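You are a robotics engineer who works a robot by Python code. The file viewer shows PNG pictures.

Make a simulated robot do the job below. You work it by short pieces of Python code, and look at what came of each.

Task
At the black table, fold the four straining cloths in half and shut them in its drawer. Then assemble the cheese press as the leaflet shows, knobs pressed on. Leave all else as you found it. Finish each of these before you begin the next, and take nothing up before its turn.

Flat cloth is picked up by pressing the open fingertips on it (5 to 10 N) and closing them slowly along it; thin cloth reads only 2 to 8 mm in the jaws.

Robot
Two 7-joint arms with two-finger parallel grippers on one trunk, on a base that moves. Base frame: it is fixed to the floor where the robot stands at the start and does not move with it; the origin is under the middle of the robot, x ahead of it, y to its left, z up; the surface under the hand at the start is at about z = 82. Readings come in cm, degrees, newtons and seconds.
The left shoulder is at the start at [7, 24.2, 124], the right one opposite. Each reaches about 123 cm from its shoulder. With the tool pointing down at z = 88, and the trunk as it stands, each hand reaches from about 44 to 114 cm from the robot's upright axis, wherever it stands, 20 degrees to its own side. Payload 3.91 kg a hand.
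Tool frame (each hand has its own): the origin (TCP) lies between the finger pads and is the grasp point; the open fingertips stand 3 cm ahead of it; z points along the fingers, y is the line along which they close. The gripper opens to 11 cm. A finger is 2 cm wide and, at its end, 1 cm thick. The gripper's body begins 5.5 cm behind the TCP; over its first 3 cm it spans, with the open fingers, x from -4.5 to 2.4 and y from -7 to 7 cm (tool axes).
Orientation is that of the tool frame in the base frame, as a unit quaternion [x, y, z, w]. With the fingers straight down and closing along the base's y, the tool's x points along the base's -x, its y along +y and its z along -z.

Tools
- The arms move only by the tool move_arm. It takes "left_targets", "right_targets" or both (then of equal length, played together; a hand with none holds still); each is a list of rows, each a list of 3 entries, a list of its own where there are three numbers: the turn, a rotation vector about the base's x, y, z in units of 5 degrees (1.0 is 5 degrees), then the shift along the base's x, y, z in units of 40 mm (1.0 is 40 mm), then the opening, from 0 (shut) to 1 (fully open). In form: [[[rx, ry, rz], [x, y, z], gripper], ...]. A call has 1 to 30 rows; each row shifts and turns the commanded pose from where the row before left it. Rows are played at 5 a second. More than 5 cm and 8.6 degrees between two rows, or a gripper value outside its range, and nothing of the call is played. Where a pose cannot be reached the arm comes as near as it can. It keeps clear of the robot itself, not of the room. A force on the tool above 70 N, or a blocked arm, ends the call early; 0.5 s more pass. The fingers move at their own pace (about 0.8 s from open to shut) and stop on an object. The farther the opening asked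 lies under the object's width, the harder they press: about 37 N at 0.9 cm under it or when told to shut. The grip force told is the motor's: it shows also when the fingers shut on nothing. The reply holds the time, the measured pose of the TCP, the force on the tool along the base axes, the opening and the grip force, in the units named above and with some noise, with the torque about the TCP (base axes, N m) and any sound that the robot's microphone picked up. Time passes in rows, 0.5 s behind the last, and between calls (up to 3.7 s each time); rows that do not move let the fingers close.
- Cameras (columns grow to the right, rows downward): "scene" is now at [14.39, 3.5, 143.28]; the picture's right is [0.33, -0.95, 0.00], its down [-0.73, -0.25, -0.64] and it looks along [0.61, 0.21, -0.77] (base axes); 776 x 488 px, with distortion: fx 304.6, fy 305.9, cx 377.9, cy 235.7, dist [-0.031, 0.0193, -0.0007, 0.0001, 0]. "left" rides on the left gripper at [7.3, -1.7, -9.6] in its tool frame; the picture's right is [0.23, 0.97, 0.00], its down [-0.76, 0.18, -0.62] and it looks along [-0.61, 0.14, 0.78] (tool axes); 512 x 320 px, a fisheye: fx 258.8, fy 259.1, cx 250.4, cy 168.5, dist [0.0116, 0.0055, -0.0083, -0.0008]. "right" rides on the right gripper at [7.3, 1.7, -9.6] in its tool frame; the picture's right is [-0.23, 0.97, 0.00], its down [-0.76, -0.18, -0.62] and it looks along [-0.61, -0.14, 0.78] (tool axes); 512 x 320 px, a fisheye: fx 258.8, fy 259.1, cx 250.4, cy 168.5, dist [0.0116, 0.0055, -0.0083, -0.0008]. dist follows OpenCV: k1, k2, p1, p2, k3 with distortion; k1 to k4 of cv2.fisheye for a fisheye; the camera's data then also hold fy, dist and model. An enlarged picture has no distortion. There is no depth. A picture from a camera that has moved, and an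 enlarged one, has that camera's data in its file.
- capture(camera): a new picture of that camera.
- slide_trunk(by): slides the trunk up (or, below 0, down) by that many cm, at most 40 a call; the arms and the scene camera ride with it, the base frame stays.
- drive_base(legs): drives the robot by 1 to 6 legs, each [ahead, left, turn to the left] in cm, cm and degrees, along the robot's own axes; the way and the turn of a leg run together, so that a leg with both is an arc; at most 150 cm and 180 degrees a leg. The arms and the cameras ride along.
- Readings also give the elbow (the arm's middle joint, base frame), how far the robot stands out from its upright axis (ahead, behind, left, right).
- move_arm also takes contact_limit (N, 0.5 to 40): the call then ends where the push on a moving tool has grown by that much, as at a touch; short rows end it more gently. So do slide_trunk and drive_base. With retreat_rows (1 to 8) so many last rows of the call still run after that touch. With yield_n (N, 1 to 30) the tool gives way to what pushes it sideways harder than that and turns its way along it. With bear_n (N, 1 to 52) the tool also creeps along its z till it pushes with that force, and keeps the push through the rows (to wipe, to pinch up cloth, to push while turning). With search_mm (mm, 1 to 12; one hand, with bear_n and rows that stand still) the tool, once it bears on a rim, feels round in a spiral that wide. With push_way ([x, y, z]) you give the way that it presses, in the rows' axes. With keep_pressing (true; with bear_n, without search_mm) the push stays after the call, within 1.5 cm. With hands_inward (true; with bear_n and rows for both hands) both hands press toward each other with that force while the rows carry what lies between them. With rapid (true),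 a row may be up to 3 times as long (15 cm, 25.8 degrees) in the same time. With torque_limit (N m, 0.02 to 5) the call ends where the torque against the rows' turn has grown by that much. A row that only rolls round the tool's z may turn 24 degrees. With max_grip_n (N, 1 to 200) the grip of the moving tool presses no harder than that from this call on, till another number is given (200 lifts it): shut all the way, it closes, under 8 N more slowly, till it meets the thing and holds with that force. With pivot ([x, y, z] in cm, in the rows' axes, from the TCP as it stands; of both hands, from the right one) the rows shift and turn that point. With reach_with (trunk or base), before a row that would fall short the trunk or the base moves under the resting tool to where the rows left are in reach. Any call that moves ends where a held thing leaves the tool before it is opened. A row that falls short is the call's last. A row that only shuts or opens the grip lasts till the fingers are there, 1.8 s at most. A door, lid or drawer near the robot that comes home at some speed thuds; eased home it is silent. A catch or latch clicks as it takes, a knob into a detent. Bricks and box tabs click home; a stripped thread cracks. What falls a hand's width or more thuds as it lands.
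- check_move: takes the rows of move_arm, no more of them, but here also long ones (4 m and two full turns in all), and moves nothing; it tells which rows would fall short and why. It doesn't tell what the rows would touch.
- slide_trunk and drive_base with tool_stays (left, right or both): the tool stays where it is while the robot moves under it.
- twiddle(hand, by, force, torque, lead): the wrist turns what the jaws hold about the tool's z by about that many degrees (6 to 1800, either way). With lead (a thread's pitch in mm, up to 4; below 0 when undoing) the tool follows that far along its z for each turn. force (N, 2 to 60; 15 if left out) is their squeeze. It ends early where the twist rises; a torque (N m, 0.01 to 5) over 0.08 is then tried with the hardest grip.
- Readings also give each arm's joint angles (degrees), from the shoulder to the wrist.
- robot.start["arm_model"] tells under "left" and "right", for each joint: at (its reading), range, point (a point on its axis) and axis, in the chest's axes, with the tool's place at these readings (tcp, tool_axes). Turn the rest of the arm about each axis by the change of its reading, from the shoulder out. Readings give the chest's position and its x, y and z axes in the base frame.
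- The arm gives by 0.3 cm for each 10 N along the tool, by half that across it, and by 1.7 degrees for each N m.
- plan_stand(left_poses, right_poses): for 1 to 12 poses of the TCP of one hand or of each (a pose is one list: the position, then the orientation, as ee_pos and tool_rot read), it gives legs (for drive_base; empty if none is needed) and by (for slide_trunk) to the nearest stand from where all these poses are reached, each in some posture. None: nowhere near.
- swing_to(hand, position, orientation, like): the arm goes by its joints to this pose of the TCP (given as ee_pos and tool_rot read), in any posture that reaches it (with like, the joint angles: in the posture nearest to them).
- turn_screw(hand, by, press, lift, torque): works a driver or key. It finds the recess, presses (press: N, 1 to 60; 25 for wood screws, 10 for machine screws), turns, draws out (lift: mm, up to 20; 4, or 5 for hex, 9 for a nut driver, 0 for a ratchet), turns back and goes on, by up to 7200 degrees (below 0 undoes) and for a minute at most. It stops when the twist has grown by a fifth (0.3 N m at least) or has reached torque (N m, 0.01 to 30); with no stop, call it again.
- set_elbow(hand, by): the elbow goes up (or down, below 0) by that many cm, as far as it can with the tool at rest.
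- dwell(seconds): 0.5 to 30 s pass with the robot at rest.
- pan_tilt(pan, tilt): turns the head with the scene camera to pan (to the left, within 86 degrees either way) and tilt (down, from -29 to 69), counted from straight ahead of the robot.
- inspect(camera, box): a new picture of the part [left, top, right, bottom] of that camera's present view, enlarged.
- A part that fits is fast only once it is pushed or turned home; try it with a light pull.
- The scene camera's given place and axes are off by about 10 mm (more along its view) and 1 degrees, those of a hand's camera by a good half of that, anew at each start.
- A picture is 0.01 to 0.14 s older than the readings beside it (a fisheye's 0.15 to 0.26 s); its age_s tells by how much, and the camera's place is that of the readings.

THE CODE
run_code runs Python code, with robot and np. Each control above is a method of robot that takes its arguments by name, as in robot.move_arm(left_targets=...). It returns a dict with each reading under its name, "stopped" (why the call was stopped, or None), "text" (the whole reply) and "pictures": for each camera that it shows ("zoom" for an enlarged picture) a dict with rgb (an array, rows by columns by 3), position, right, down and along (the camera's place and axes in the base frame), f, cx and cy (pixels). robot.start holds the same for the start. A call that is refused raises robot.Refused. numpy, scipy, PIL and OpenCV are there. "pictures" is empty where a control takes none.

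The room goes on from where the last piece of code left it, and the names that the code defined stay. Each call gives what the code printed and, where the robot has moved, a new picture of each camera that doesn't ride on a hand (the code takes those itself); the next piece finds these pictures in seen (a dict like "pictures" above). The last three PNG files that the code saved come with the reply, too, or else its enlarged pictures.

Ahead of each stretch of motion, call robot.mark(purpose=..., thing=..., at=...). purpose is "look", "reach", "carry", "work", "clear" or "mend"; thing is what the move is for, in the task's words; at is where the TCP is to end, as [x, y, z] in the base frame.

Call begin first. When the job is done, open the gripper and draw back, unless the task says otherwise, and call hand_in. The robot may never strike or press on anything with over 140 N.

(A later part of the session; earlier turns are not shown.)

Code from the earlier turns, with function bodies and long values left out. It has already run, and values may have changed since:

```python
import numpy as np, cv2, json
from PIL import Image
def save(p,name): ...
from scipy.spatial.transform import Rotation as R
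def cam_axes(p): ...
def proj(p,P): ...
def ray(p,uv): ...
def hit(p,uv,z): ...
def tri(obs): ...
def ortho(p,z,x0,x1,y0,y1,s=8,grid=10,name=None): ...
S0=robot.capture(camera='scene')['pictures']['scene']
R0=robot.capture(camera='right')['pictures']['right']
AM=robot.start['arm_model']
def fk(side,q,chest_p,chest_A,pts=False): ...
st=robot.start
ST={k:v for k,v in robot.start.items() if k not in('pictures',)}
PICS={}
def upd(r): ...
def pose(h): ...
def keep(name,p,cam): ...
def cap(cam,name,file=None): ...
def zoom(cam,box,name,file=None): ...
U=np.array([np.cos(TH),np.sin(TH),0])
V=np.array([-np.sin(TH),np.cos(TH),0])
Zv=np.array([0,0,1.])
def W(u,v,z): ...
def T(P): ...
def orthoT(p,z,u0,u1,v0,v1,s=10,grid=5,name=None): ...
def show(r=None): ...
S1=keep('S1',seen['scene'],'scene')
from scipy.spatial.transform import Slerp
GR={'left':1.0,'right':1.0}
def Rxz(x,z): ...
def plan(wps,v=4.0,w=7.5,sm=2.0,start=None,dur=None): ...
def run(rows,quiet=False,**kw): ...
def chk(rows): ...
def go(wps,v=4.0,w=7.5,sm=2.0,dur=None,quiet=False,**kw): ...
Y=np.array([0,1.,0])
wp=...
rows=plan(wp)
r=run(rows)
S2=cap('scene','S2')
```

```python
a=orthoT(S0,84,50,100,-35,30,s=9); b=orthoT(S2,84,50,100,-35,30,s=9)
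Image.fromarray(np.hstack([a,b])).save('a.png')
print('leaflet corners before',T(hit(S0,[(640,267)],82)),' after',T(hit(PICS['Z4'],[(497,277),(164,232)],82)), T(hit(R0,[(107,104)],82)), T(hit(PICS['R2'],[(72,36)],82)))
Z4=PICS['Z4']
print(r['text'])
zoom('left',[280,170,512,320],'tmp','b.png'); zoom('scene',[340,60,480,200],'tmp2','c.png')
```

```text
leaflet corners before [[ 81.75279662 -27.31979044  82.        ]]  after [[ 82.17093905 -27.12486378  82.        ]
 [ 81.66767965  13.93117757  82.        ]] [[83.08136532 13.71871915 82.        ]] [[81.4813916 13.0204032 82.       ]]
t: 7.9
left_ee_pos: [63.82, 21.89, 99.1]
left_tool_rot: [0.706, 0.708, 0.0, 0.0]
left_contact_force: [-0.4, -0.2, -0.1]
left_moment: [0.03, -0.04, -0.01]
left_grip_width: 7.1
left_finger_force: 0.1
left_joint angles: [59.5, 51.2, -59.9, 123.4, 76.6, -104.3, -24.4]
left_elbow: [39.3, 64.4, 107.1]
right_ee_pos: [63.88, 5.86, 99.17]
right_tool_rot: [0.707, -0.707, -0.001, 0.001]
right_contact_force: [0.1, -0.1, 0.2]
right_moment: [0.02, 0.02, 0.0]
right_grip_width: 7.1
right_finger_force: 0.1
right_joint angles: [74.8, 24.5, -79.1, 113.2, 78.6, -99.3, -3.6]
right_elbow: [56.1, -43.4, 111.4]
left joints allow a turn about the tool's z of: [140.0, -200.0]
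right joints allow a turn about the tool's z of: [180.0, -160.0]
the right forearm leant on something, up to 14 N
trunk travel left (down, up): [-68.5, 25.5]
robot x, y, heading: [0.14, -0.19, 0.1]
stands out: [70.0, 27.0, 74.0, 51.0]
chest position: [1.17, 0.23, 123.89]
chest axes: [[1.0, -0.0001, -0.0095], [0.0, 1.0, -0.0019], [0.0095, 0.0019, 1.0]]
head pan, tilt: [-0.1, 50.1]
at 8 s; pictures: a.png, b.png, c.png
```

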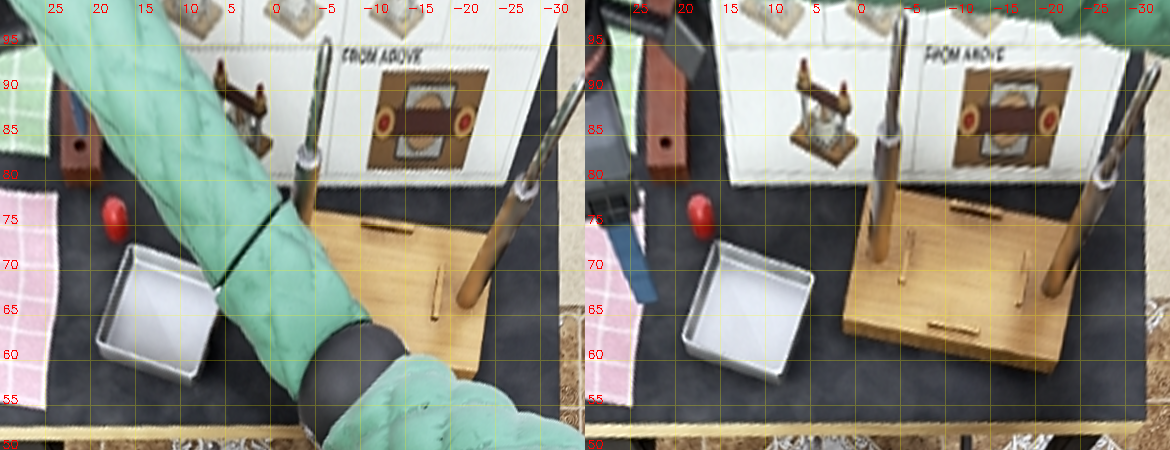

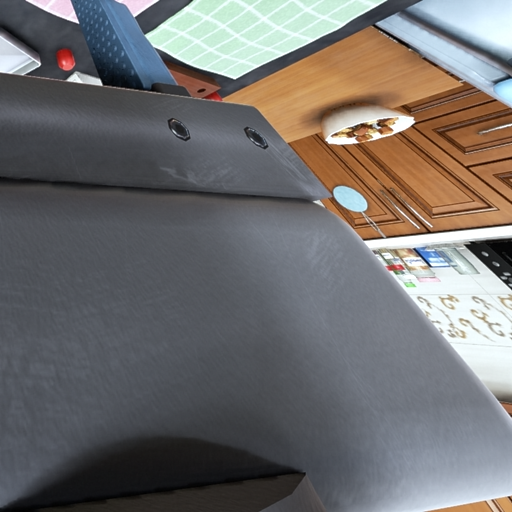

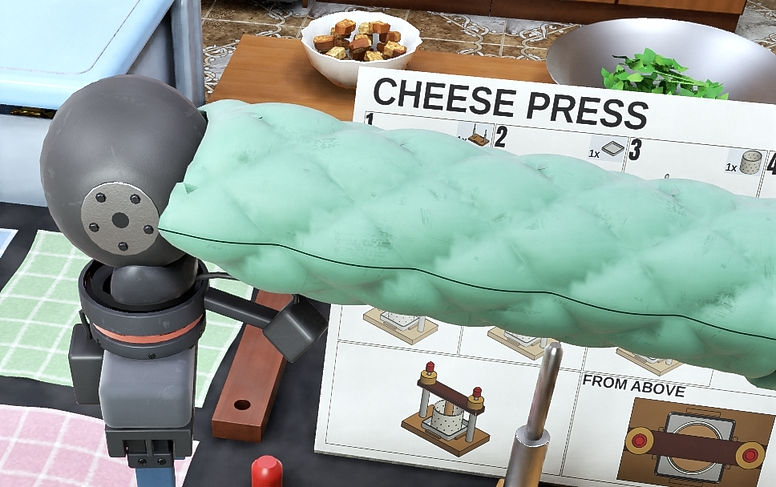

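```python
def jac(side,q,cp,cA):
    pos,rot,P,A=fk(side,q,cp,cA,True)
    return pos,rot,P,np.vstack([np.cross(A,pos-P).T,A.T])
def simrows(side,q,cp,cA,rows,kc=0.0,sub=2,wts=None):
    q=np.array(q,float); pos,rot=fk(side,q,cp,cA); rt=R.from_matrix(rot); rg=np.array(AM[side]['range']); mid=rg.mean(1); hw=(rg[:,1]-rg[:,0])/2
    out=[]
    for row in rows:
        for s in range(sub):
            pos=pos+np.array(row[1])*4/sub; rt=R.from_rotvec(np.radians(5)*np.array(row[0])/sub)*rt
            for it in range(4):
                p,ro,P,J=jac(side,q,cp,cA); J=J.copy(); J[:3]/=100
                e=np.r_[(pos-p)/100,(rt*R.from_matrix(ro).inv()).as_rotvec()]
                Jp=J.T@np.linalg.inv(J@J.T+1e-5*np.eye(6)); dq=Jp@e
                if it==0 and kc: dq+=(np.eye(7)-Jp@J)@(-kc*np.radians(q-mid)*(100/hw)**2)
                q=q+np.degrees(dq)
        out.append((q.copy(),fk(side,q,cp,cA,True)[2]))
    return out
for kc in (0,0.01,0.03,0.1):
    for s in('left','right'):
        o=simrows(s,st[s+'_joint angles'],st['chest position'],st['chest axes'],rows[s],kc)
        print(kc,s,o[-1][0].round(0),o[-1][1][3].round(0),' real',ST[s+'_elbow'])
# post heights: axis is vertical over the foot
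def vert_h(p,foot_uv,zf,top_uv):
    f=hit(p,[foot_uv],zf)[0]; v=ray(p,[top_uv])[0]; o=np.array(p['position']); t=((f-o)[:2]@v[:2])/(v[:2]@v[:2]); return T(f).round(1),T(o+t*v).round(1)
print(vert_h(Z4,(291,295),84,(324,161)),vert_h(Z4,(291,295),84,(309,222)))
print(vert_h(Z4,(469,348),84,(546,216)),vert_h(Z4,(469,348),84,(513,277)))
print('leaflet top left',tri([(S0,(523,96)),(S2,(401,80))]), 'top right', tri([(S0,(727,144)),(S2,(566,95))]))
for z in (100,104,108,112): print(z,T(hit(S2,[(401,80),(566,95)],z)).round(1).tolist())
```

```text
0 left [  44.   42.  -40.  123.   68. -118.  -30.] [38. 59. 96.]  real [39.3, 64.4, 107.1]
0 right [  47.   11.  -47.  113.   54. -128.  -18.] [ 48. -32.  89.]  real [56.1, -43.4, 111.4]
0.01 left [  47.   44.  -43.  123.   70. -115.  -28.] [38. 60. 98.]  real [39.3, 64.4, 107.1]
0.01 right [  50.   14.  -51.  113.   59. -124.  -15.] [ 49. -34.  92.]  real [56.1, -43.4, 111.4]
0.03 left [  51.   47.  -49.  123.   73. -111.  -27.] [ 39.  62. 102.]  real [39.3, 64.4, 107.1]
0.03 right [  57.   18.  -59.  113.   66. -117.  -10.] [ 52. -38.  97.]  real [56.1, -43.4, 111.4]
0.1 left [  59.   51.  -60.  123.   77. -104.  -25.] [ 39.  64. 107.]  real [39.3, 64.4, 107.1]
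0.1 right [  71.   24.  -75.  113.   77. -102.   -5.] [ 55. -43. 109.]  real [56.1, -43.4, 111.4]
(array([72. , -2.6, 84. ]), array([ 72. ,  -2.6, 102.6])) (array([72. , -2.6, 84. ]), array([72. , -2.6, 95. ]))
(array([ 68.2, -22. ,  84. ]), array([ 68.2, -21.9, 102.5])) (array([ 68.2, -22. ,  84. ]), array([ 68.1, -22.1,  95. ]))
leaflet top left (array([ 88.3430741 ,  -5.33233399, 111.3693238 ]), [0.07, 0.07]) top right (array([ 85.99092675, -44.55759807, 109.04815251]), [0.03, 0.03])
100 [[113.3, 16.6, 100.0], [114.3, -33.4, 100.0]]
104 [[104.2, 15.4, 104.0], [105.1, -30.0, 104.0]]
108 [[95.1, 14.2, 108.0], [95.9, -26.6, 108.0]]
112 [[85.9, 12.9, 112.0], [86.6, -23.2, 112.0]]
at 8 s; pictures: none, as the robot has not moved
```

```python
def grid(*rs): return np.stack(np.meshgrid(*rs,indexing='ij'),-1).reshape(-1,len(rs))
def TW(P): P=np.atleast_2d(P); return P[:,:1]*U+P[:,1:2]*V+P[:,2:3]*Zv
OBS={}
OBS['post1']=TW([[72,-2.6,z] for z in np.arange(84,104,1.)]); OBS['post2']=TW([[68.2,-22,z] for z in np.arange(84,104,1.)])
OBS['leaflet']=TW([[82+9*s,v,82+28.5*s] for s in np.linspace(0,1,15) for v in np.linspace(-27,14,21)])
OBS['box']=TW(np.r_[grid([112.],np.arange(42,78,2.),np.arange(82,100,2.)),grid(np.arange(112,150,3.),np.arange(42,78,3.),[99.])])
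OBS['table']=TW(grid(np.arange(53,114,2.),np.arange(-32,79,2.),[82.]))
OBS['counter']=TW(grid([-58.],np.arange(-60,160,4.),np.arange(60,92,4.)))
def segd(P,a,b):
    d=b-a; t=np.clip((P-a)@d/(d@d),0,1); return np.linalg.norm(P-(a+t[:,None]*d),axis=1).min()
def clear(P):
    o={}
    for k,O in OBS.items(): o[k]=min(segd(O,P[1],P[3])-8,segd(O,P[3],P[4])-7.5,segd(O,P[4],P[5])-6)
    return o
def simplan(rows,cp=None,cA=None,q0=None,verbose=True):
    cp=ST['chest position'] if cp is None else cp; cA=ST['chest axes'] if cA is None else cA; res={}
    for h in rows:
        o=simrows(h,ST[h+'_joint angles'] if q0 is None else q0[h],cp,cA,rows[h],0.115); m={}
        for q,P in o:
            for k,d in clear(P).items(): m[k]=min(m.get(k,999),d)
        rg=np.array(AM[h]['range']); Q=np.array([x[0] for x in o]); marg=np.minimum(Q-rg[:,0],rg[:,1]-Q).min(0)
        if verbose: print(h,'end elbow',T(o[-1][1][3]).round(0),'clear',{k:round(d) for k,d in m.items() if d<15},'margins',marg.round(0).astype(int).tolist())
        res[h]=o[-1][0]
    return res
def CL(t=0): return Rxz(V,-Zv*np.cos(np.radians(t))+U*np.sin(np.radians(t)))
def CR(t=0): return Rxz(-V,-Zv*np.cos(np.radians(t))+U*np.sin(np.radians(t)))
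cA=[U,V,Zv]
for (ur,vr,dz) in [(5,52,8),(5,54,14),(0,54,12)]:
    print('---',ur,vr,dz); cp=W(ur+1,vr,124+dz); q={h:ST[h+'_joint angles'] for h in GR}
    cur={h:(lambda a:(a[0],R.from_matrix(a[1])))(fk(h,q[h],cp,cA)) for h in GR}
    for (uc,vc) in [(69,64),(69,37),(97.5,37),(97.5,64)]:
        L=[(uc,95,0),(uc,85,0),(uc+3,97,0),(uc-9 if uc<80 else 77,86,40),(uc-14 if uc<80 else 72,96,20)]
        wp={'left':[(W(u,vc+7.5,z),CL(t),None) for u,z,t in L],'right':[(W(u,vc-7.5,z),CR(t),None) for u,z,t in L]}
        rows=plan(wp,start=cur); print((uc,vc)); q=simplan(rows,cp,cA,q); cur={h:wp[h][-1][:2] for h in GR}
```

```text
--- 5 52 8
(69, 64)
left end elbow [ 35. 119. 110.] clear {} margins [103, 71, 72, 2, 88, 12, 144]
right end elbow [ 53.   8. 102.] clear {'post1': 11, 'table': 12} margins [95, 48, 53, 13, 86, 7, 161]
(69, 37)
left end elbow [ 54.  93. 102.] clear {'table': 12} margins [106, 45, 53, 3, 98, 7, 158]
right end elbow [ 33. -18. 111.] clear {'post1': 12, 'table': 13} margins [102, 49, 66, 2, 96, 9, 143]
(97.5, 37)
left end elbow [ 55.  93. 104.] clear {'box': 10, 'table': 11} margins [102, 29, 66, 16, 98, 8, 128]
right end elbow [ 40. -13. 110.] clear {'post1': 5, 'leaflet': 2, 'box': 14, 'table': 14} margins [106, 52, 80, 3, 98, 22, 117]
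(97.5, 64)
left end elbow [ 41. 115. 110.] clear {'box': 10, 'table': 15} margins [105, 46, 73, 22, 97, 17, 118]
right end elbow [ 55.   9. 104.] clear {'post1': 10, 'leaflet': 13, 'box': 10, 'table': 11} margins [104, 31, 68, 22, 101, 16, 127]
--- 5 54 14
(69, 64)
left end elbow [ 34. 119. 112.] clear {} margins [100, 68, 69, 6, 88, 12, 144]
right end elbow [ 48.   7. 104.] clear {'post1': 14, 'table': 14} margins [95, 48, 54, 15, 86, 11, 159]
(69, 37)
left end elbow [ 50.  93. 103.] clear {'table': 13} margins [104, 42, 54, 7, 103, 9, 158]
right end elbow [ 30. -17. 115.] clear {'post1': 14} margins [96, 52, 67, 5, 100, 12, 139]
(97.5, 37)
left end elbow [ 53.  92. 106.] clear {'box': 10, 'table': 12} margins [106, 25, 66, 20, 103, 10, 125]
right end elbow [ 37. -12. 114.] clear {'post1': 8, 'leaflet': 3, 'box': 14, 'table': 15} margins [101, 52, 81, 6, 100, 25, 113]
(97.5, 64)
left end elbow [ 41. 115. 112.] clear {'box': 10, 'table': 15} margins [106, 43, 73, 25, 100, 19, 117]
right end elbow [ 51.   9. 107.] clear {'post1': 13, 'box': 10, 'table': 12} margins [107, 31, 69, 25, 104, 19, 125]
--- 0 54 12
(69, 64)
left end elbow [ 32. 119. 111.] clear {} margins [104, 66, 71, 10, 88, 12, 140]
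right end elbow [ 46.   7. 105.] clear {'table': 14} margins [95, 48, 57, 19, 86, 13, 154]
(69, 37)
left end elbow [ 48.  94. 104.] clear {'table': 13} margins [108, 41, 56, 11, 101, 12, 154]
right end elbow [ 27. -16. 114.] clear {} margins [101, 52, 68, 9, 98, 14, 136]
(97.5, 37)
left end elbow [ 50.  91. 105.] clear {'box': 10, 'table': 11} margins [103, 19, 67, 24, 102, 13, 117]
right end elbow [ 35. -10. 112.] clear {'post1': 10, 'leaflet': 4, 'box': 14, 'table': 15} margins [106, 47, 81, 11, 100, 25, 108]
(97.5, 64)
left end elbow [ 39. 114. 111.] clear {'box': 10, 'table': 15} margins [106, 42, 76, 30, 101, 20, 111]
right end elbow [ 48.  10. 106.] clear {'post1': 14, 'box': 10, 'table': 11} margins [105, 25, 73, 31, 104, 20, 117]
at 8 s; pictures: none, as the robot has not moved
```

```python
def leg_to(u,v,hd=-12.0):
    x,y,h=ST['robot x, y, heading']; d=W(u,v,0)[:2]-np.array([x,y]); dt=np.radians(hd-h); a=np.radians(h)+dt/2
    k=np.sinc(dt/2/np.pi); return [float((d[0]*np.cos(a)+d[1]*np.sin(a))/k),float((-d[0]*np.sin(a)+d[1]*np.cos(a))/k),float(hd-h)]
def baseT(): x,y,h=ST['robot x, y, heading']; return T([x,y,0])[:2].round(1),h
robot.mark(purpose='reach',thing='yellow straining cloth',at=W(68,69,109).tolist())
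r=upd(robot.slide_trunk(by=10)); show(r)
leg=leg_to(4,55); print(leg)
r=upd(robot.drive_base(legs=[leg])); show(r); print(baseT())
S3=cap('scene','S3'); cap('right','R3','a.png'); cap('left','L3','b.png')
zoom('scene',[400,80,620,230],'Z5','c.png')
```

```text
left T [ 57.89  34.75 109.07] F(T) [-0.1 -0.  -0.2] w 7.1 gf 0.0 elbowT [ 25.  71. 117.] q [59, 51, -60, 123, 76, -104, -24]
right T [ 61.35  19.07 109.15] F(T) [ 0.2 -0.2  0.3] w 7.1 gf 0.0 elbowT [ 64. -31. 121.] q [75, 24, -79, 113, 78, -100, -4]
[9.633468648811059, 54.547854537522, -12.1]
left T [ 68.25  75.91 109.18] F(T) [-0.2 -0.2 -0.4] w 7.1 gf 0.2 elbowT [ 44. 119. 117.] q [60, 51, -60, 124, 76, -104, -24]
right T [ 68.1   59.9  109.18] F(T) [-0.1  0.2  0.6] w 7.1 gf 0.0 elbowT [ 60.  11. 121.] q [75, 25, -79, 113, 78, -100, -4]
(array([ 4.3, 55.2]), -12.7)
at 14 s; pictures: scene, a.png, b.png, c.png
```

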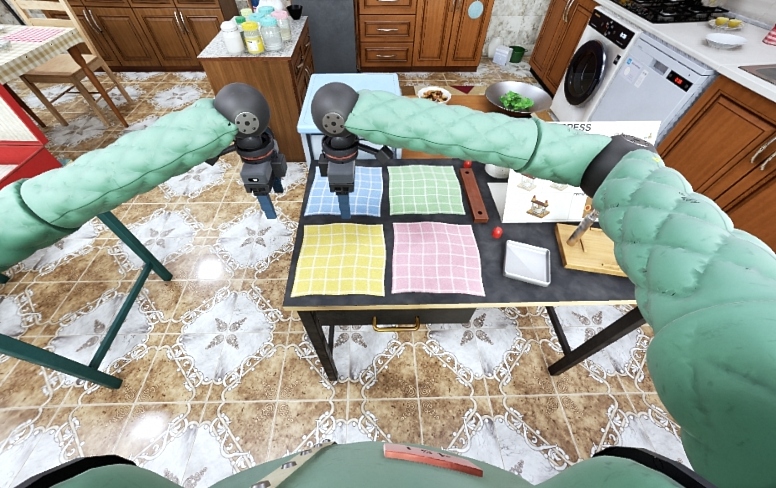

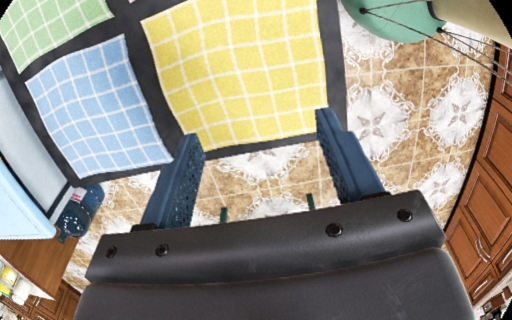

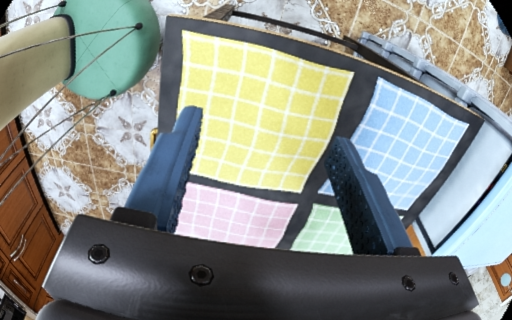

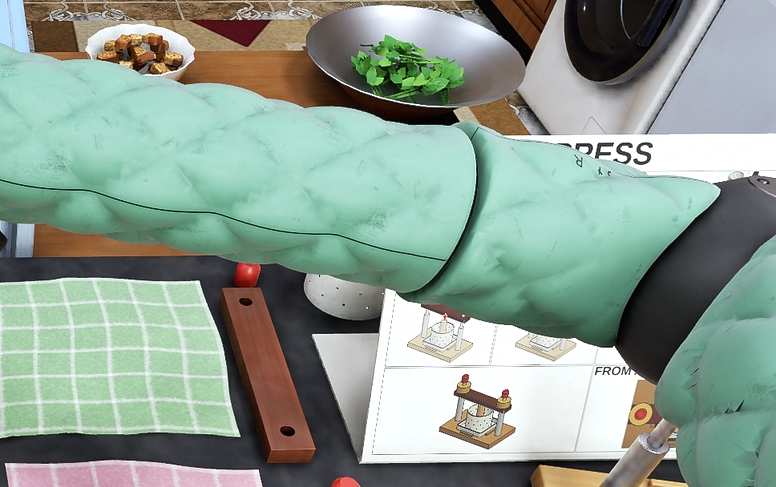

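```python
L3=PICS['L3'];R3=PICS['R3']
Z6=zoom('scene',[280,150,500,310],'Z6')
ims=[orthoT(p,82,50,116,20,82,s=8) for p in (Z6,L3,R3)]
Image.fromarray(np.hstack(ims)).save('a.png')
for nm,a,b in [('y near-left',(183,30),None),('y far-left',(354,72),(179,146)),('y far-right',(303,193),(141,21)),('blue near-left',(378,77),(173,162)),('blue far-left',(468,123),(79,179)),('blue near-right',(318,195),(124,34))]:
    if b: X_,e=tri([(L3,a),(R3,b)]); print(nm,T(X_).round(1),e)
```

```text
y far-left [86.2 75.5 77.9] [0.09, 0.09]
y far-right [83.1 51.6 82.6] [1.29, 1.29]
blue near-left [87.9 76.8 81.5] [0.85, 0.85]
blue far-left [113.1  75.8  81.2] [1.05, 1.05]
blue near-right [85.9 52.4 83.3] [1.23, 1.23]
at 14 s; pictures: a.png
```

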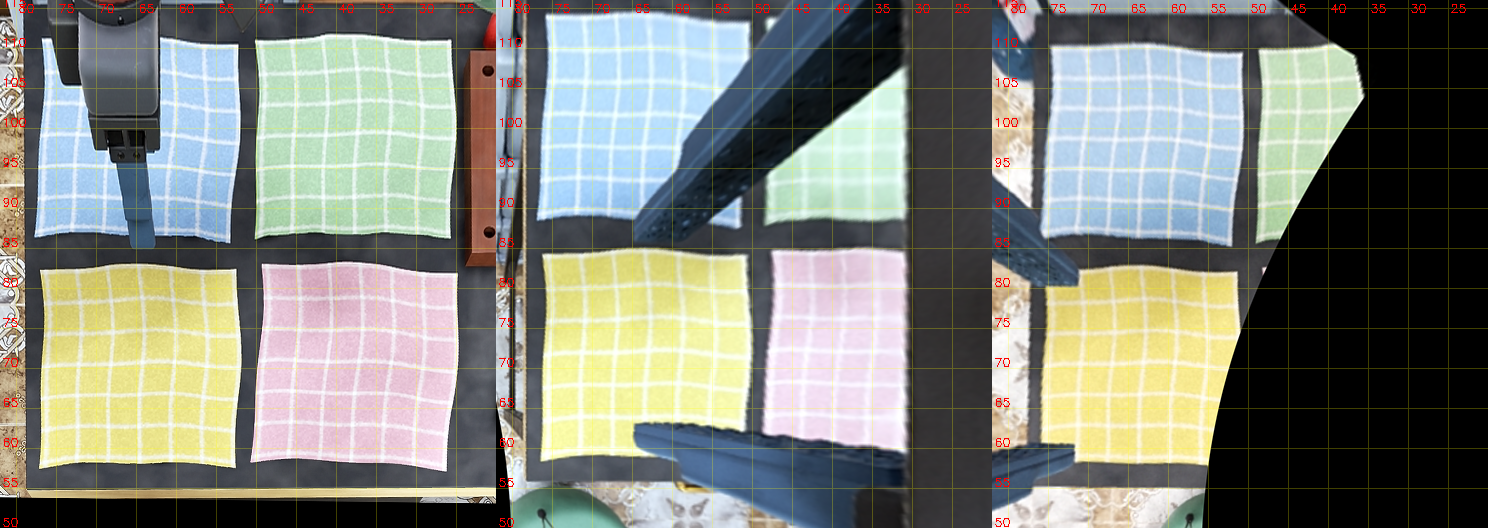

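```python
from scipy.optimize import least_squares
CAL={c:np.zeros(6) for c in('scene','left','right')}
def cal(p,c=None):
    c=CAL[p['cam']] if c is None else c
    A=cam_axes(p); u_,_,vt=np.linalg.svd(A); A=u_@vt
    A2=R.from_rotvec(np.radians(c[:3])).as_matrix().T@A
    q=dict(p); q['right'],q['down'],q['along']=A2; q['position']=np.array(p['position'],float)+c[3:]@A
    return q
man={'R0':{'pFR':(229,87),'pFL':(487,119),'gNL':(479,149),'gNR':(243,139),'bNR':(496,145)},
'R2':{'pFR':(96,109),'pNR':(291,112),'gNR':(76,118),'gNL':(119,228)},
'L2':{'pNR':(216,138),'pFL':(475,84),'yFR':(486,63),'gNL':(488,92),'gNR':(393,206)},
'L3':{'yNL':(183,30),'yFL':(354,72),'yFR':(303,193),'bNL':(378,77),'bFL':(468,123),'bNR':(318,195),'pFL':(297,204),'gNL':(312,204)},
'R3':{'yFR':(141,21),'bNL':(173,162),'bFL':(79,179),'bNR':(124,34),'bFR':(25,81),'gFL':(19,73),'gNL':(113,16)},
'Z0':{'pFR':(557,243),'pFL':(400,178),'gNL':(408,163),'gNR':(566,221),'pNR':(457,371),'pNL':(285,282),'yNR':(268,280),'yFR':(378,173),'yFL':(243,122),'yNL':(127,210),'bNL':(258,107),'bNR':(386,158),'bFR':(470,83),'bFL':(351,42),'gFL':(486,85)},
'S3':{'yNL':(291,296),'yNR':(384,296),'yFR':(383,224),'yFL':(304,225),'pNL':(391,293),'pNR':(485,296),'pFR':(471,225),'pFL':(393,222),'gNL':(389,213),'gNR':(466,214),'gFL':(388,166),'gFR':(453,166),'bNL':(304,215),'bNR':(380,216),'bFR':(382,167),'bFL':(316,166)}}
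def ba_plane(obs,zfix=None,sig=1.0,verbose=True):
    names=sorted({l for o in obs.values() for l in o}); idx={l:i for i,l in enumerate(names)}
    cams=['scene','left','right']; pk=list(obs)
    I={k:np.array([idx[l] for l in obs[k]]) for k in pk}; UV={k:np.array(list(obs[k].values()),float) for k in pk}
    bases=sorted({tuple(np.round(PICS[k]['base'],0)) for k in pk},key=lambda b:-b[1])
    def shifted(k,x):
        p=cal(PICS[k],x[6*cams.index(PICS[k]['cam']):][:6]); bi=bases.index(tuple(np.round(PICS[k]['base'],0)))
        if bi>0:
            d=x[19+3*(bi-1):][:3]; Rz=R.from_rotvec([0,0,np.radians(d[2])]).as_matrix(); o=np.array(PICS[k]['base'][:2]+[0])
            p['position']=Rz@(p['position']-o)+o+[d[0],d[1],0]
            for a in('right','down','along'): p[a]=Rz@p[a]
        return p
    def pts(x):
        Hs={k:hit(shifted(k,x),UV[k],x[18]) for k in pk}
        Wt={k:(PICS[k]['f']/np.linalg.norm(Hs[k]-PICS[k]['position'],axis=1)).clip(0,8) for k in pk}
        num=np.zeros((len(names),3)); den=np.zeros(len(names))
        for k in pk: np.add.at(num,I[k],Hs[k]*Wt[k][:,None]**2); np.add.at(den,I[k],Wt[k]**2)
        return Hs,Wt,num/den[:,None]
    def res(x):
        Hs,Wt,M=pts(x); r=[((Hs[k]-M[I[k]])[:,:2]*Wt[k][:,None]/sig).ravel() for k in pk]
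        r+= [x[:6]/1.0,x[6:18]/0.6,[(x[18]-(82 if zfix is None else zfix))/(1.0 if zfix is None else 0.03)],x[19:]/0.3]
        return np.concatenate(r)
    x0=np.r_[CAL['scene'],CAL['left'],CAL['right'],82,np.zeros(3*(len(bases)-1))]
    s=least_squares(res,x0,loss='soft_l1',f_scale=1.5); x=s.x; Hs,Wt,M=pts(x)
    for i,c in enumerate(cams): CAL[c]=x[6*i:6*i+6]
    if verbose:
        print({c:CAL[c].round(2).tolist() for c in cams},'z',x[18].round(2),'base',x[19:].round(2))
        print({k:(len(I[k]),round(float(np.sqrt((np.linalg.norm((Hs[k]-M[I[k]])[:,:2],axis=1)**2).mean())),2)) for k in pk})
    return dict(zip(names,M)),x,shifted
LM,xb,shf=ba_plane(man)
print({k:T(v)[:2].round(1).tolist() for k,v in LM.items()})
```

```text
{'scene': [0.21, 0.46, 0.33, 0.84, 0.15, -0.95], 'left': [0.06, 0.6, 0.57, -1.45, -0.41, 1.5], 'right': [0.02, -0.5, -0.85, -0.18, -0.03, -0.72]} z 81.74 base [-0.06  0.08 -0.02]
{'R0': (5, 0.16), 'R2': (4, 0.6), 'L2': (5, 0.48), 'L3': (8, 0.38), 'R3': (7, 0.18), 'Z0': (15, 0.15), 'S3': (16, 0.3)}
{'bFL': [112.6, 75.2], 'bFR': [111.4, 50.4], 'bNL': [87.5, 76.2], 'bNR': [86.4, 51.5], 'gFL': [112.1, 48.0], 'gFR': [111.9, 23.1], 'gNL': [87.1, 48.3], 'gNR': [86.7, 23.9], 'pFL': [83.5, 47.6], 'pFR': [82.2, 22.9], 'pNL': [58.4, 49.2], 'pNR': [57.0, 24.4], 'yFL': [83.0, 75.6], 'yFR': [83.1, 50.9], 'yNL': [58.2, 75.9], 'yNR': [57.6, 51.2]}
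at 14 s; pictures: none, as the robot has not moved
```

```python
def feat(im):
    im=im.astype(np.float32); mn=im.min(2); mx=im.max(2); s=mn/(mx+1)
    return s-cv2.GaussianBlur(s,(0,0),10)
U0,U1,V0,V1,SS=52,118,18,82,10
def o2w(r_,c_,z): return W(U1-r_/SS,V1-c_/SS,z)
zt=xb[18]
keep('Z6',PICS['Z6'],'scene')
def auto_obs(keys,ref,shf,x,zt):
    O={k:orthoT(shf(k,x),zt,U0,U1,V0,V1,s=SS,grid=0) for k in keys}; F={k:feat(O[k]) for k in keys}
    obs={k:{} for k in keys}
    for c in 'ypbg':
        NL,NR,FL,FR=[T(LM[c+n])[:2] for n in('NL','NR','FL','FR')]
        for i in range(1,6):
            for j in range(1,6):
                a,b=i/6,j/6; uv=(1-a)*((1-b)*NL+b*NR)+a*((1-b)*FL+b*FR); r_,c_=int((U1-uv[0])*SS),int((V1-uv[1])*SS)
                def ok(k):
                    pt=O[k][r_-24:r_+25,c_-24:c_+25].astype(int); return pt.max(2).min()>135
                rk=next((k for k in ref if ok(k)),None)
                if rk is None: continue
                tp=F[rk][r_-20:r_+21,c_-20:c_+21]; got={}
                for k in keys:
                    if not ok(k): continue
                    m=cv2.matchTemplate(F[k][r_-30:r_+31,c_-30:c_+31],tp,cv2.TM_CCOEFF_NORMED); _,mv,_,(mx,my)=cv2.minMaxLoc(m)
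                    if mv<0.6 or not(0<mx<20 and 0<my<20): continue
                    dx=0.5*(m[my,mx-1]-m[my,mx+1])/(m[my,mx-1]-2*mv+m[my,mx+1]); dy=0.5*(m[my-1,mx]-m[my+1,mx])/(m[my-1,mx]-2*mv+m[my+1,mx])
                    got[k]=tuple(proj(shf(k,x),o2w(r_+my-10+dy,c_+mx-10+dx,zt))[0])
                if len(got)>1:
                    for k in got: obs[k]['%s%d%d'%(c,i,j)]=got[k]
    return {k:o for k,o in obs.items() if o}
keys=['Z6','Z0','S1','S2','R0','R2','R3','L2','L3']
for it in range(2):
    obsA=auto_obs(keys,['Z6','Z0'],shf,xb,xb[18])
    allo={k:{**obsA.get(k,{}),**man.get(k,{})} for k in set(obsA)|set(man)}
    LM,xb,shf=ba_plane(allo,sig=0.7)
print({k:T(v)[:2].round(1).tolist() for k,v in LM.items() if k[1] in 'NF' or k[1:] in('31','33','35')})
ims=[orthoT(cal(PICS[k]),xb[18],50,116,20,82,s=8) for k in ('Z6','L3','R3')]
Image.fromarray(np.hstack(ims)).save('a.png')
```

```text
{'scene': [0.07, 0.58, 0.55, 0.63, -0.35, -1.15], 'left': [-0.17, 0.03, 0.5, -0.87, -0.35, 0.93], 'right': [-0.44, -0.49, -0.48, -0.22, 0.02, -1.11]} z 81.99 base [-0.17  0.04 -0.03]
{'L2': (45, 0.2), 'R2': (38, 0.2), 'S3': (16, 0.31), 'S1': (38, 0.05), 'Z0': (99, 0.07), 'Z6': (82, 0.02), 'R0': (13, 0.18), 'S2': (44, 0.08), 'L3': (63, 0.16), 'R3': (57, 0.09)}
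{'scene': [0.07, 0.57, 0.55, 0.64, -0.36, -1.16], 'left': [-0.16, 0.03, 0.5, -0.88, -0.33, 0.91], 'right': [-0.47, -0.44, -0.48, -0.24, 0.01, -1.14]} z 82.01 base [-0.16  0.03 -0.03]
{'L2': (45, 0.2), 'R2': (39, 0.2), 'S3': (16, 0.31), 'S1': (38, 0.05), 'Z0': (99, 0.07), 'Z6': (83, 0.02), 'R0': (18, 0.17), 'S2': (44, 0.08), 'L3': (63, 0.16), 'R3': (57, 0.09)}
{'b31': [100.0, 71.6], 'b33': [99.6, 63.3], 'b35': [99.2, 55.1], 'bFL': [112.7, 75.1], 'bFR': [111.3, 50.2], 'bNL': [87.7, 76.3], 'bNR': [86.5, 51.6], 'g31': [99.6, 44.0], 'g33': [99.5, 35.8], 'g35': [99.4, 27.5], 'gFL': [112.0, 47.8], 'gFR': [111.8, 23.0], 'gNL': [87.2, 48.4], 'gNR': [86.7, 23.8], 'p31': [70.9, 44.4], 'p33': [70.4, 36.1], 'p35': [69.9, 27.8], 'pFL': [83.6, 47.7], 'pFR': [82.1, 22.8], 'pNL': [58.5, 49.3], 'pNR': [57.0, 24.5], 'y31': [70.8, 71.8], 'y33': [70.7, 63.5], 'y35': [70.6, 55.2], 'yFL': [83.3, 75.7], 'yFR': [83.1, 50.9], 'yNL': [58.4, 76.0], 'yNR': [57.7, 51.3]}
at 14 s; pictures: a.png
```

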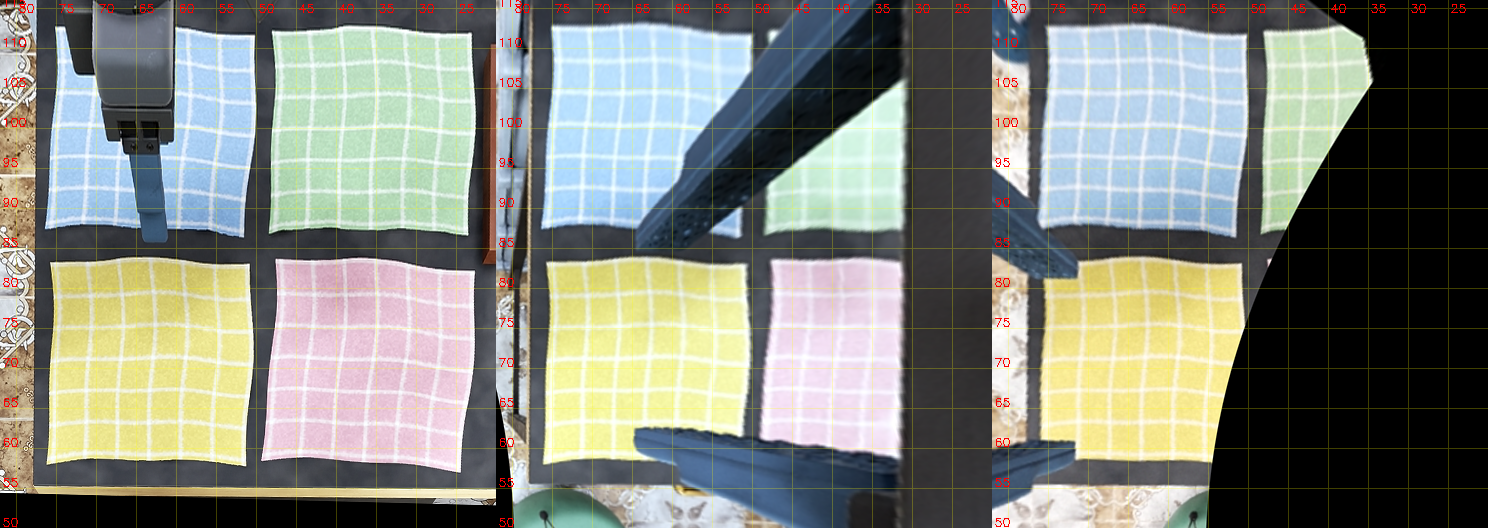

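```python
def two(L,vc,half=7.5,du=0.0):
    return {'left':[(W(u+du,vc+half,z),CL(t),g) for u,z,t,g in L],'right':[(W(u-du,vc-half,z),CR(t),g) for u,z,t,g in L]}
rows=plan(two([(70.9,92,0,0.64),(70.9,86.6,0,0.64)],63.5),v=[4,2.5]); chk(rows); simplan(rows)
robot.mark(purpose='reach',thing='yellow straining cloth',at=W(70.9,71,85).tolist())
r=run(rows)
cap('right','R4','a.png'); cap('left','L4','b.png')
ims=[orthoT(cal(PICS[k]),82,54,88,48,80,s=14) for k in ('L4','R4')]
Image.fromarray(np.hstack(ims)).save('c.png')
```

```text
9 rows: every row is in reach
left end elbow [ 45. 114. 110.] clear {} margins [110, 68, 73, 21, 88, 12, 146]
right end elbow [ 54.   8. 110.] clear {'post1': 14} margins [95, 48, 61, 31, 86, 17, 158]
left T [70.87 71.05 86.53] F(T) [0.  0.  0.1] w 7.1 gf 0.0 elbowT [ 44. 114. 107.] q [48, 44, -69, 111, 58, -91, -28]
right T [70.88 56.01 86.59] F(T) [0.1 0.1 0.5] w 7.1 gf 0.0 elbowT [ 55.   8. 111.] q [63, 27, -88, 104, 64, -86, -14]
  | left joints allow a turn about the tool's z of: [150.0, -220.0]
  | right joints allow a turn about the tool's z of: [210.0, -160.0]
at 16 s; pictures: scene, a.png, b.png, c.png
```

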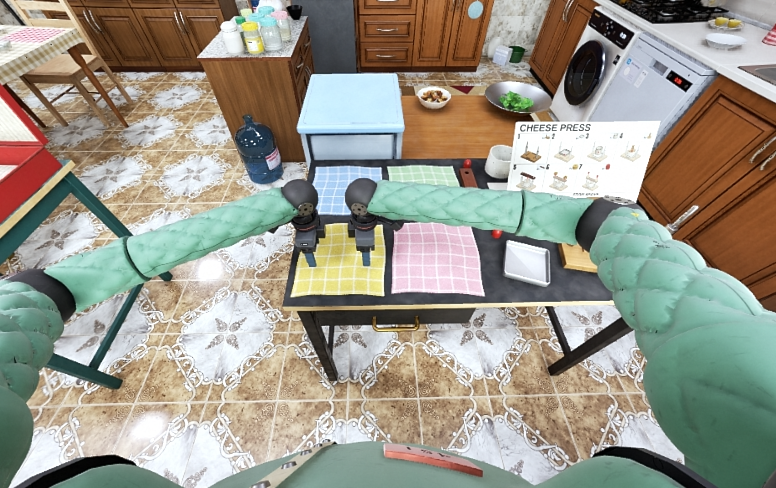

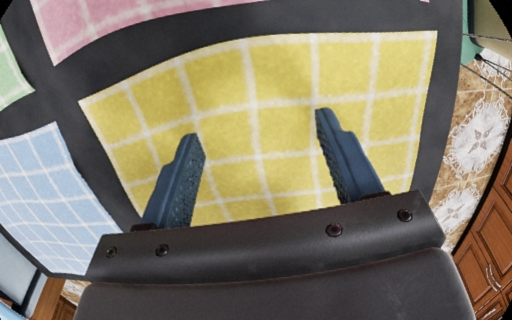

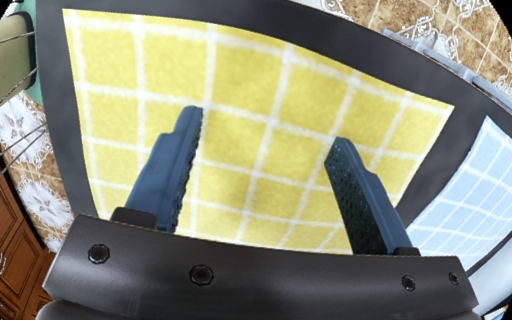

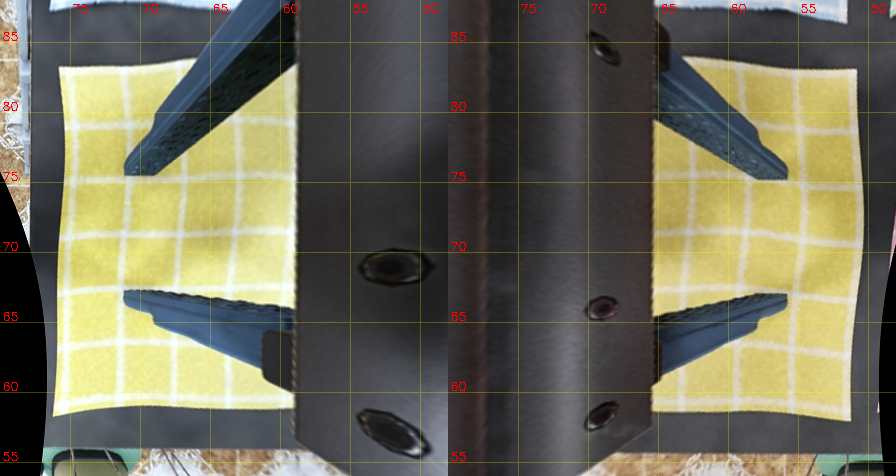

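```python
zoom('scene',[430,115,560,215],'Z7','c.png')
def still(hands,gs): return {h:[[[0,0,0],[0,0,0],float(g)] for g in gs] for h in hands}
BOTH=('left','right')
robot.mark(purpose='work',thing='yellow straining cloth',at=W(70.9,71,85).tolist())
r=run(still(BOTH,[0.64]*8),bear_n=7)
fz=[ST[h+'_contact_force'][2] for h in BOTH]
if min(np.abs(fz))>4:
    r=run(still(BOTH,list(np.linspace(0.64,0,13)[1:])+[0,0]),bear_n=7)
cap('right','tR','a.png'); cap('left','tL','b.png')
```

```text
left T [70.95 71.06 85.1 ] F(T) [-0.4 -0.5  8.4] w 7.13 gf 2.2 elbowT [ 43. 113. 107.] q [47, 43, -69, 110, 58, -90, -29]
right T [70.94 56.04 85.15] F(T) [0.2 0.1 9.4] w 7.1 gf 0.0 elbowT [ 55.   9. 111.] q [62, 27, -88, 103, 62, -85, -14]
  | left_mean force: [0.07, -0.13, 3.62]
  | right_mean force: [0.06, 0.09, 3.95]
  | left joints allow a turn about the tool's z of: [150.0, -230.0]
  | right joints allow a turn about the tool's z of: [220.0, -160.0]
left T [70.93 71.04 85.1 ] F(T) [ 1.6 -1.6  8.1] w 0.23 gf 37.3 elbowT [ 43. 113. 107.] q [47, 43, -69, 110, 58, -89, -29]
right T [70.93 56.06 85.15] F(T) [-0.9  0.1  6.5] w 0.23 gf 36.8 elbowT [ 55.   9. 111.] q [62, 27, -88, 103, 63, -85, -14]
  | left_mean force: [-0.32, -0.09, 7.03]
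  | right_mean force: [-0.17, 0.09, 6.93]
  | left joints allow a turn about the tool's z of: [150.0, -230.0]
  | right joints allow a turn about the tool's z of: [220.0, -160.0]
at 24 s; pictures: scene, c.png, a.png, b.png
```

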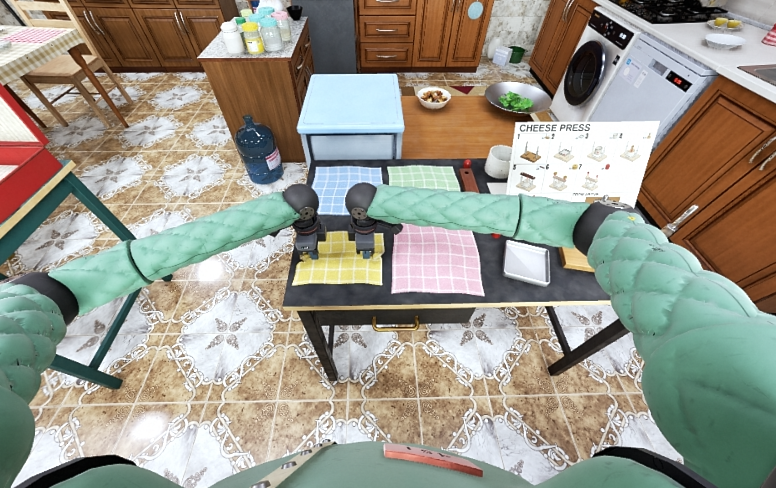

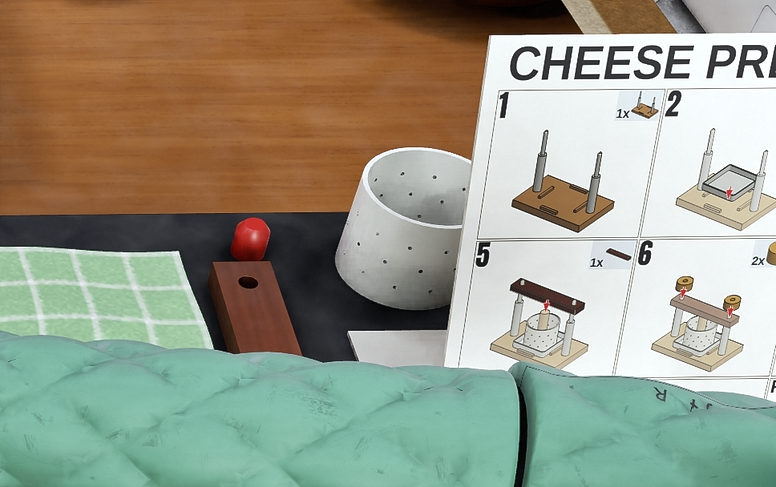

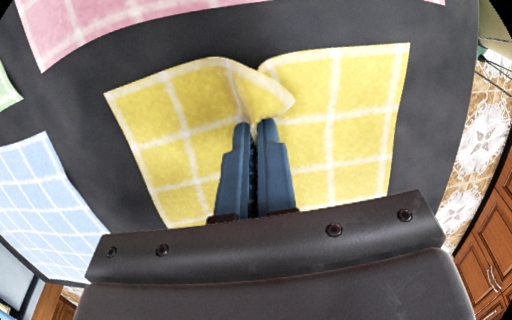

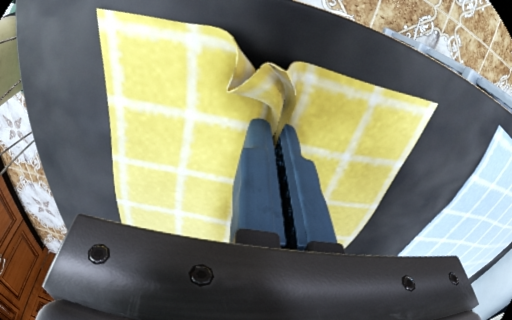

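```python
robot.mark(purpose='work',thing='yellow straining cloth',at=W(72,71,97).tolist())
rows=plan(two([(70.9,92,0,0),(72,96.5,15,0)],63.5),v=2.0); chk(rows)
r=run(rows)
cap('right','tR','a.png'); cap('left','tL','b.png'); zoom('scene',[260,190,420,320],'t','c.png')
```

```text
8 rows: every row is in reach
left T [71.98 71.02 96.23] F(T) [ 0.1 -0.6 -0.5] w 0.23 gf 37.7 elbowT [ 44. 115. 110.] q [52, 46, -66, 120, 51, -92, -24]
right T [71.98 55.99 96.23] F(T) [-0.3  0.9 -0.1] w 0.23 gf 37.0 elbowT [ 56.   7. 116.] q [68, 29, -86, 113, 54, -89, -8]
  | left joints allow a turn about the tool's z of: [160.0, -230.0]
  | right joints allow a turn about the tool's z of: [210.0, -180.0]
at 26 s; pictures: scene, a.png, b.png, c.png
```

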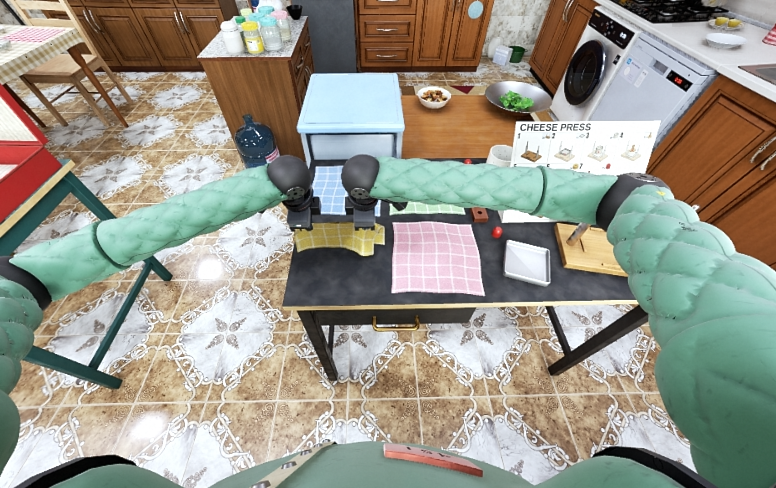

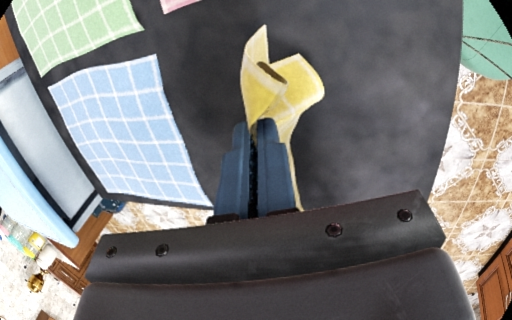

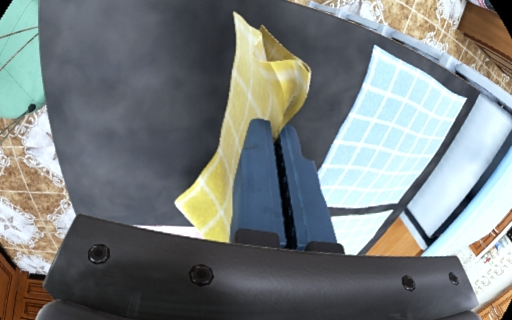

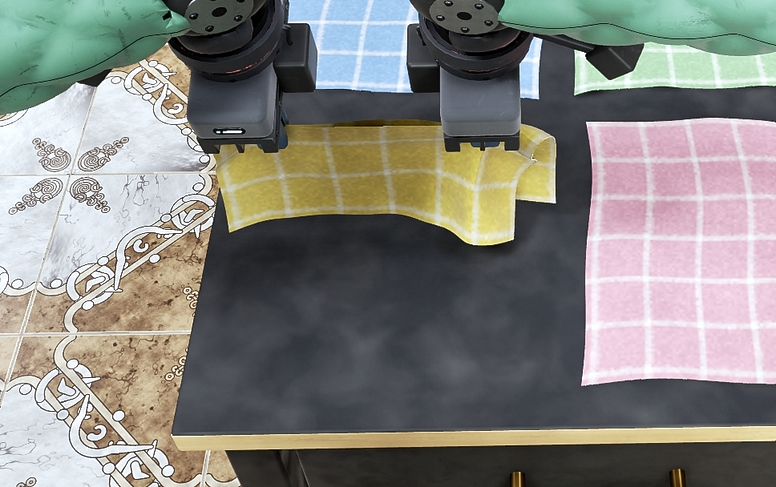

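```python
robot.mark(purpose='work',thing='yellow straining cloth',at=W(60.5,71,86).tolist())
rows=plan(two([(77,95.3,22,0),(74,92.5,27,0),(66,87.8,37,0),(60.5,86.0,42,0)],63.5),v=2.0); chk(rows); simplan(rows)
r=run(rows)
cap('right','tR','a.png'); cap('left','tL','b.png'); zoom('scene',[260,200,420,330],'t','c.png')
```

```text
15 rows: every row is in reach
left end elbow [ 31. 118. 102.] clear {'table': 14} margins [95, 69, 75, 12, 113, 24, 148]
right end elbow [42.  6. 97.] clear {'post1': 13, 'table': 8} margins [103, 52, 61, 19, 111, 21, 162]
left T [60.47 70.97 85.98] F(T) [0.1 0.7 0.4] w 0.23 gf 36.5 elbowT [ 33. 119. 104.] q [34, 51, -76, 132, 2, -81, -8]
right T [60.5  56.   86.05] F(T) [-0.3 -0.4  0.3] w 0.23 gf 36.4 elbowT [ 51.   7. 107.] q [57, 30, -101, 124, 9, -92, 10]
  | left joints allow a turn about the tool's z of: [210.0, -230.0]
  | right joints allow a turn about the tool's z of: [240.0, -230.0]
at 30 s; pictures: scene, a.png, b.png, c.png
```

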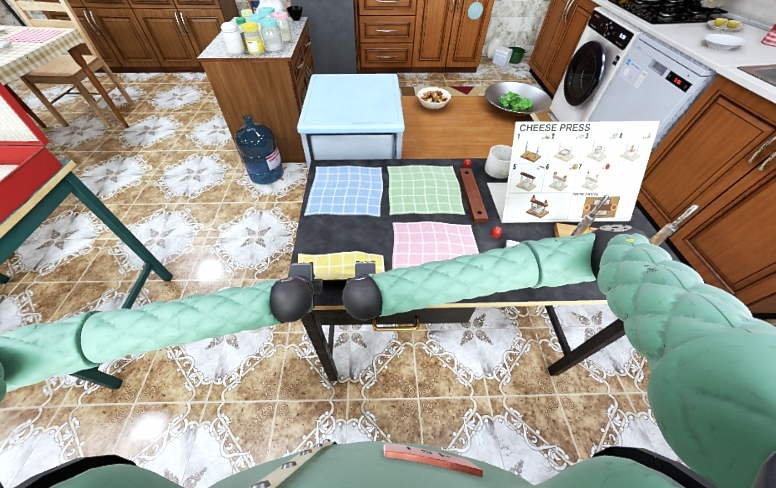

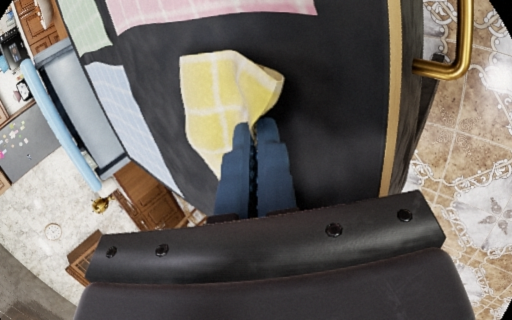

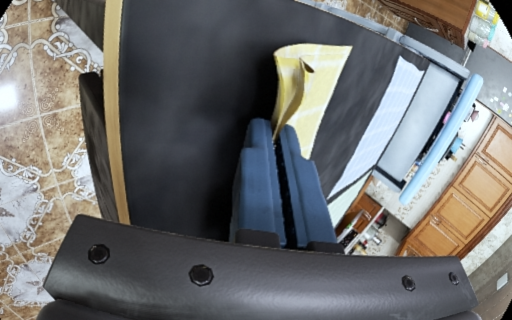

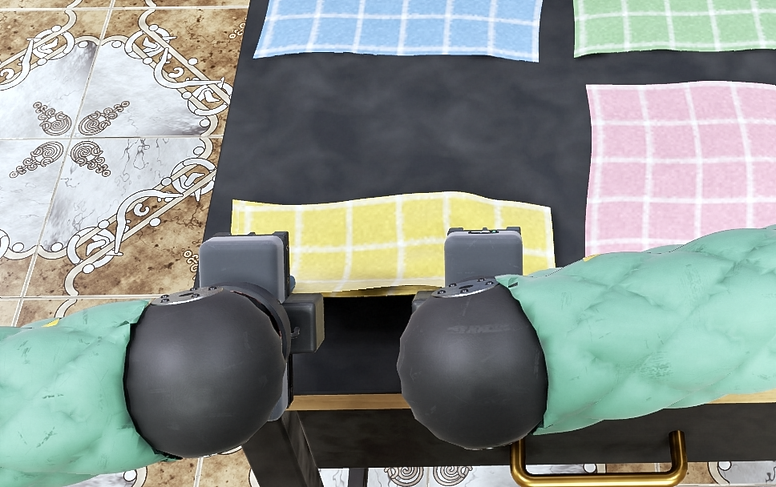

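```python
robot.mark(purpose='clear',thing='yellow straining cloth',at=W(57,71,92).tolist())
r=run(still(BOTH,[0.1,0.2]),quiet=True)
rows=plan(two([(57.0,87.2,42,0.28),(55.5,92,35,0.4)],63.5),v=1.6)
r=run(rows)
cap('right','tR','a.png'); cap('left','tL','b.png'); zoom('scene',[260,200,420,330],'t','c.png')
```

```text
left T [55.51 70.98 91.99] F(T) [-0.1  1.   0. ] w 4.46 gf 0.2 elbowT [ 34. 120. 106.] q [37, 53, -74, 140, 14, -89, -10]
right T [55.51 56.09 91.95] F(T) [-0.4 -0.6  0. ] w 4.32 gf 0.1 elbowT [ 52.   7. 108.] q [58, 30, -97, 132, 19, -99, 9]
  | left joints allow a turn about the tool's z of: [210.0, -240.0]
  | right joints allow a turn about the tool's z of: [240.0, -230.0]
at 38 s; pictures: scene, a.png, b.png, c.png
```

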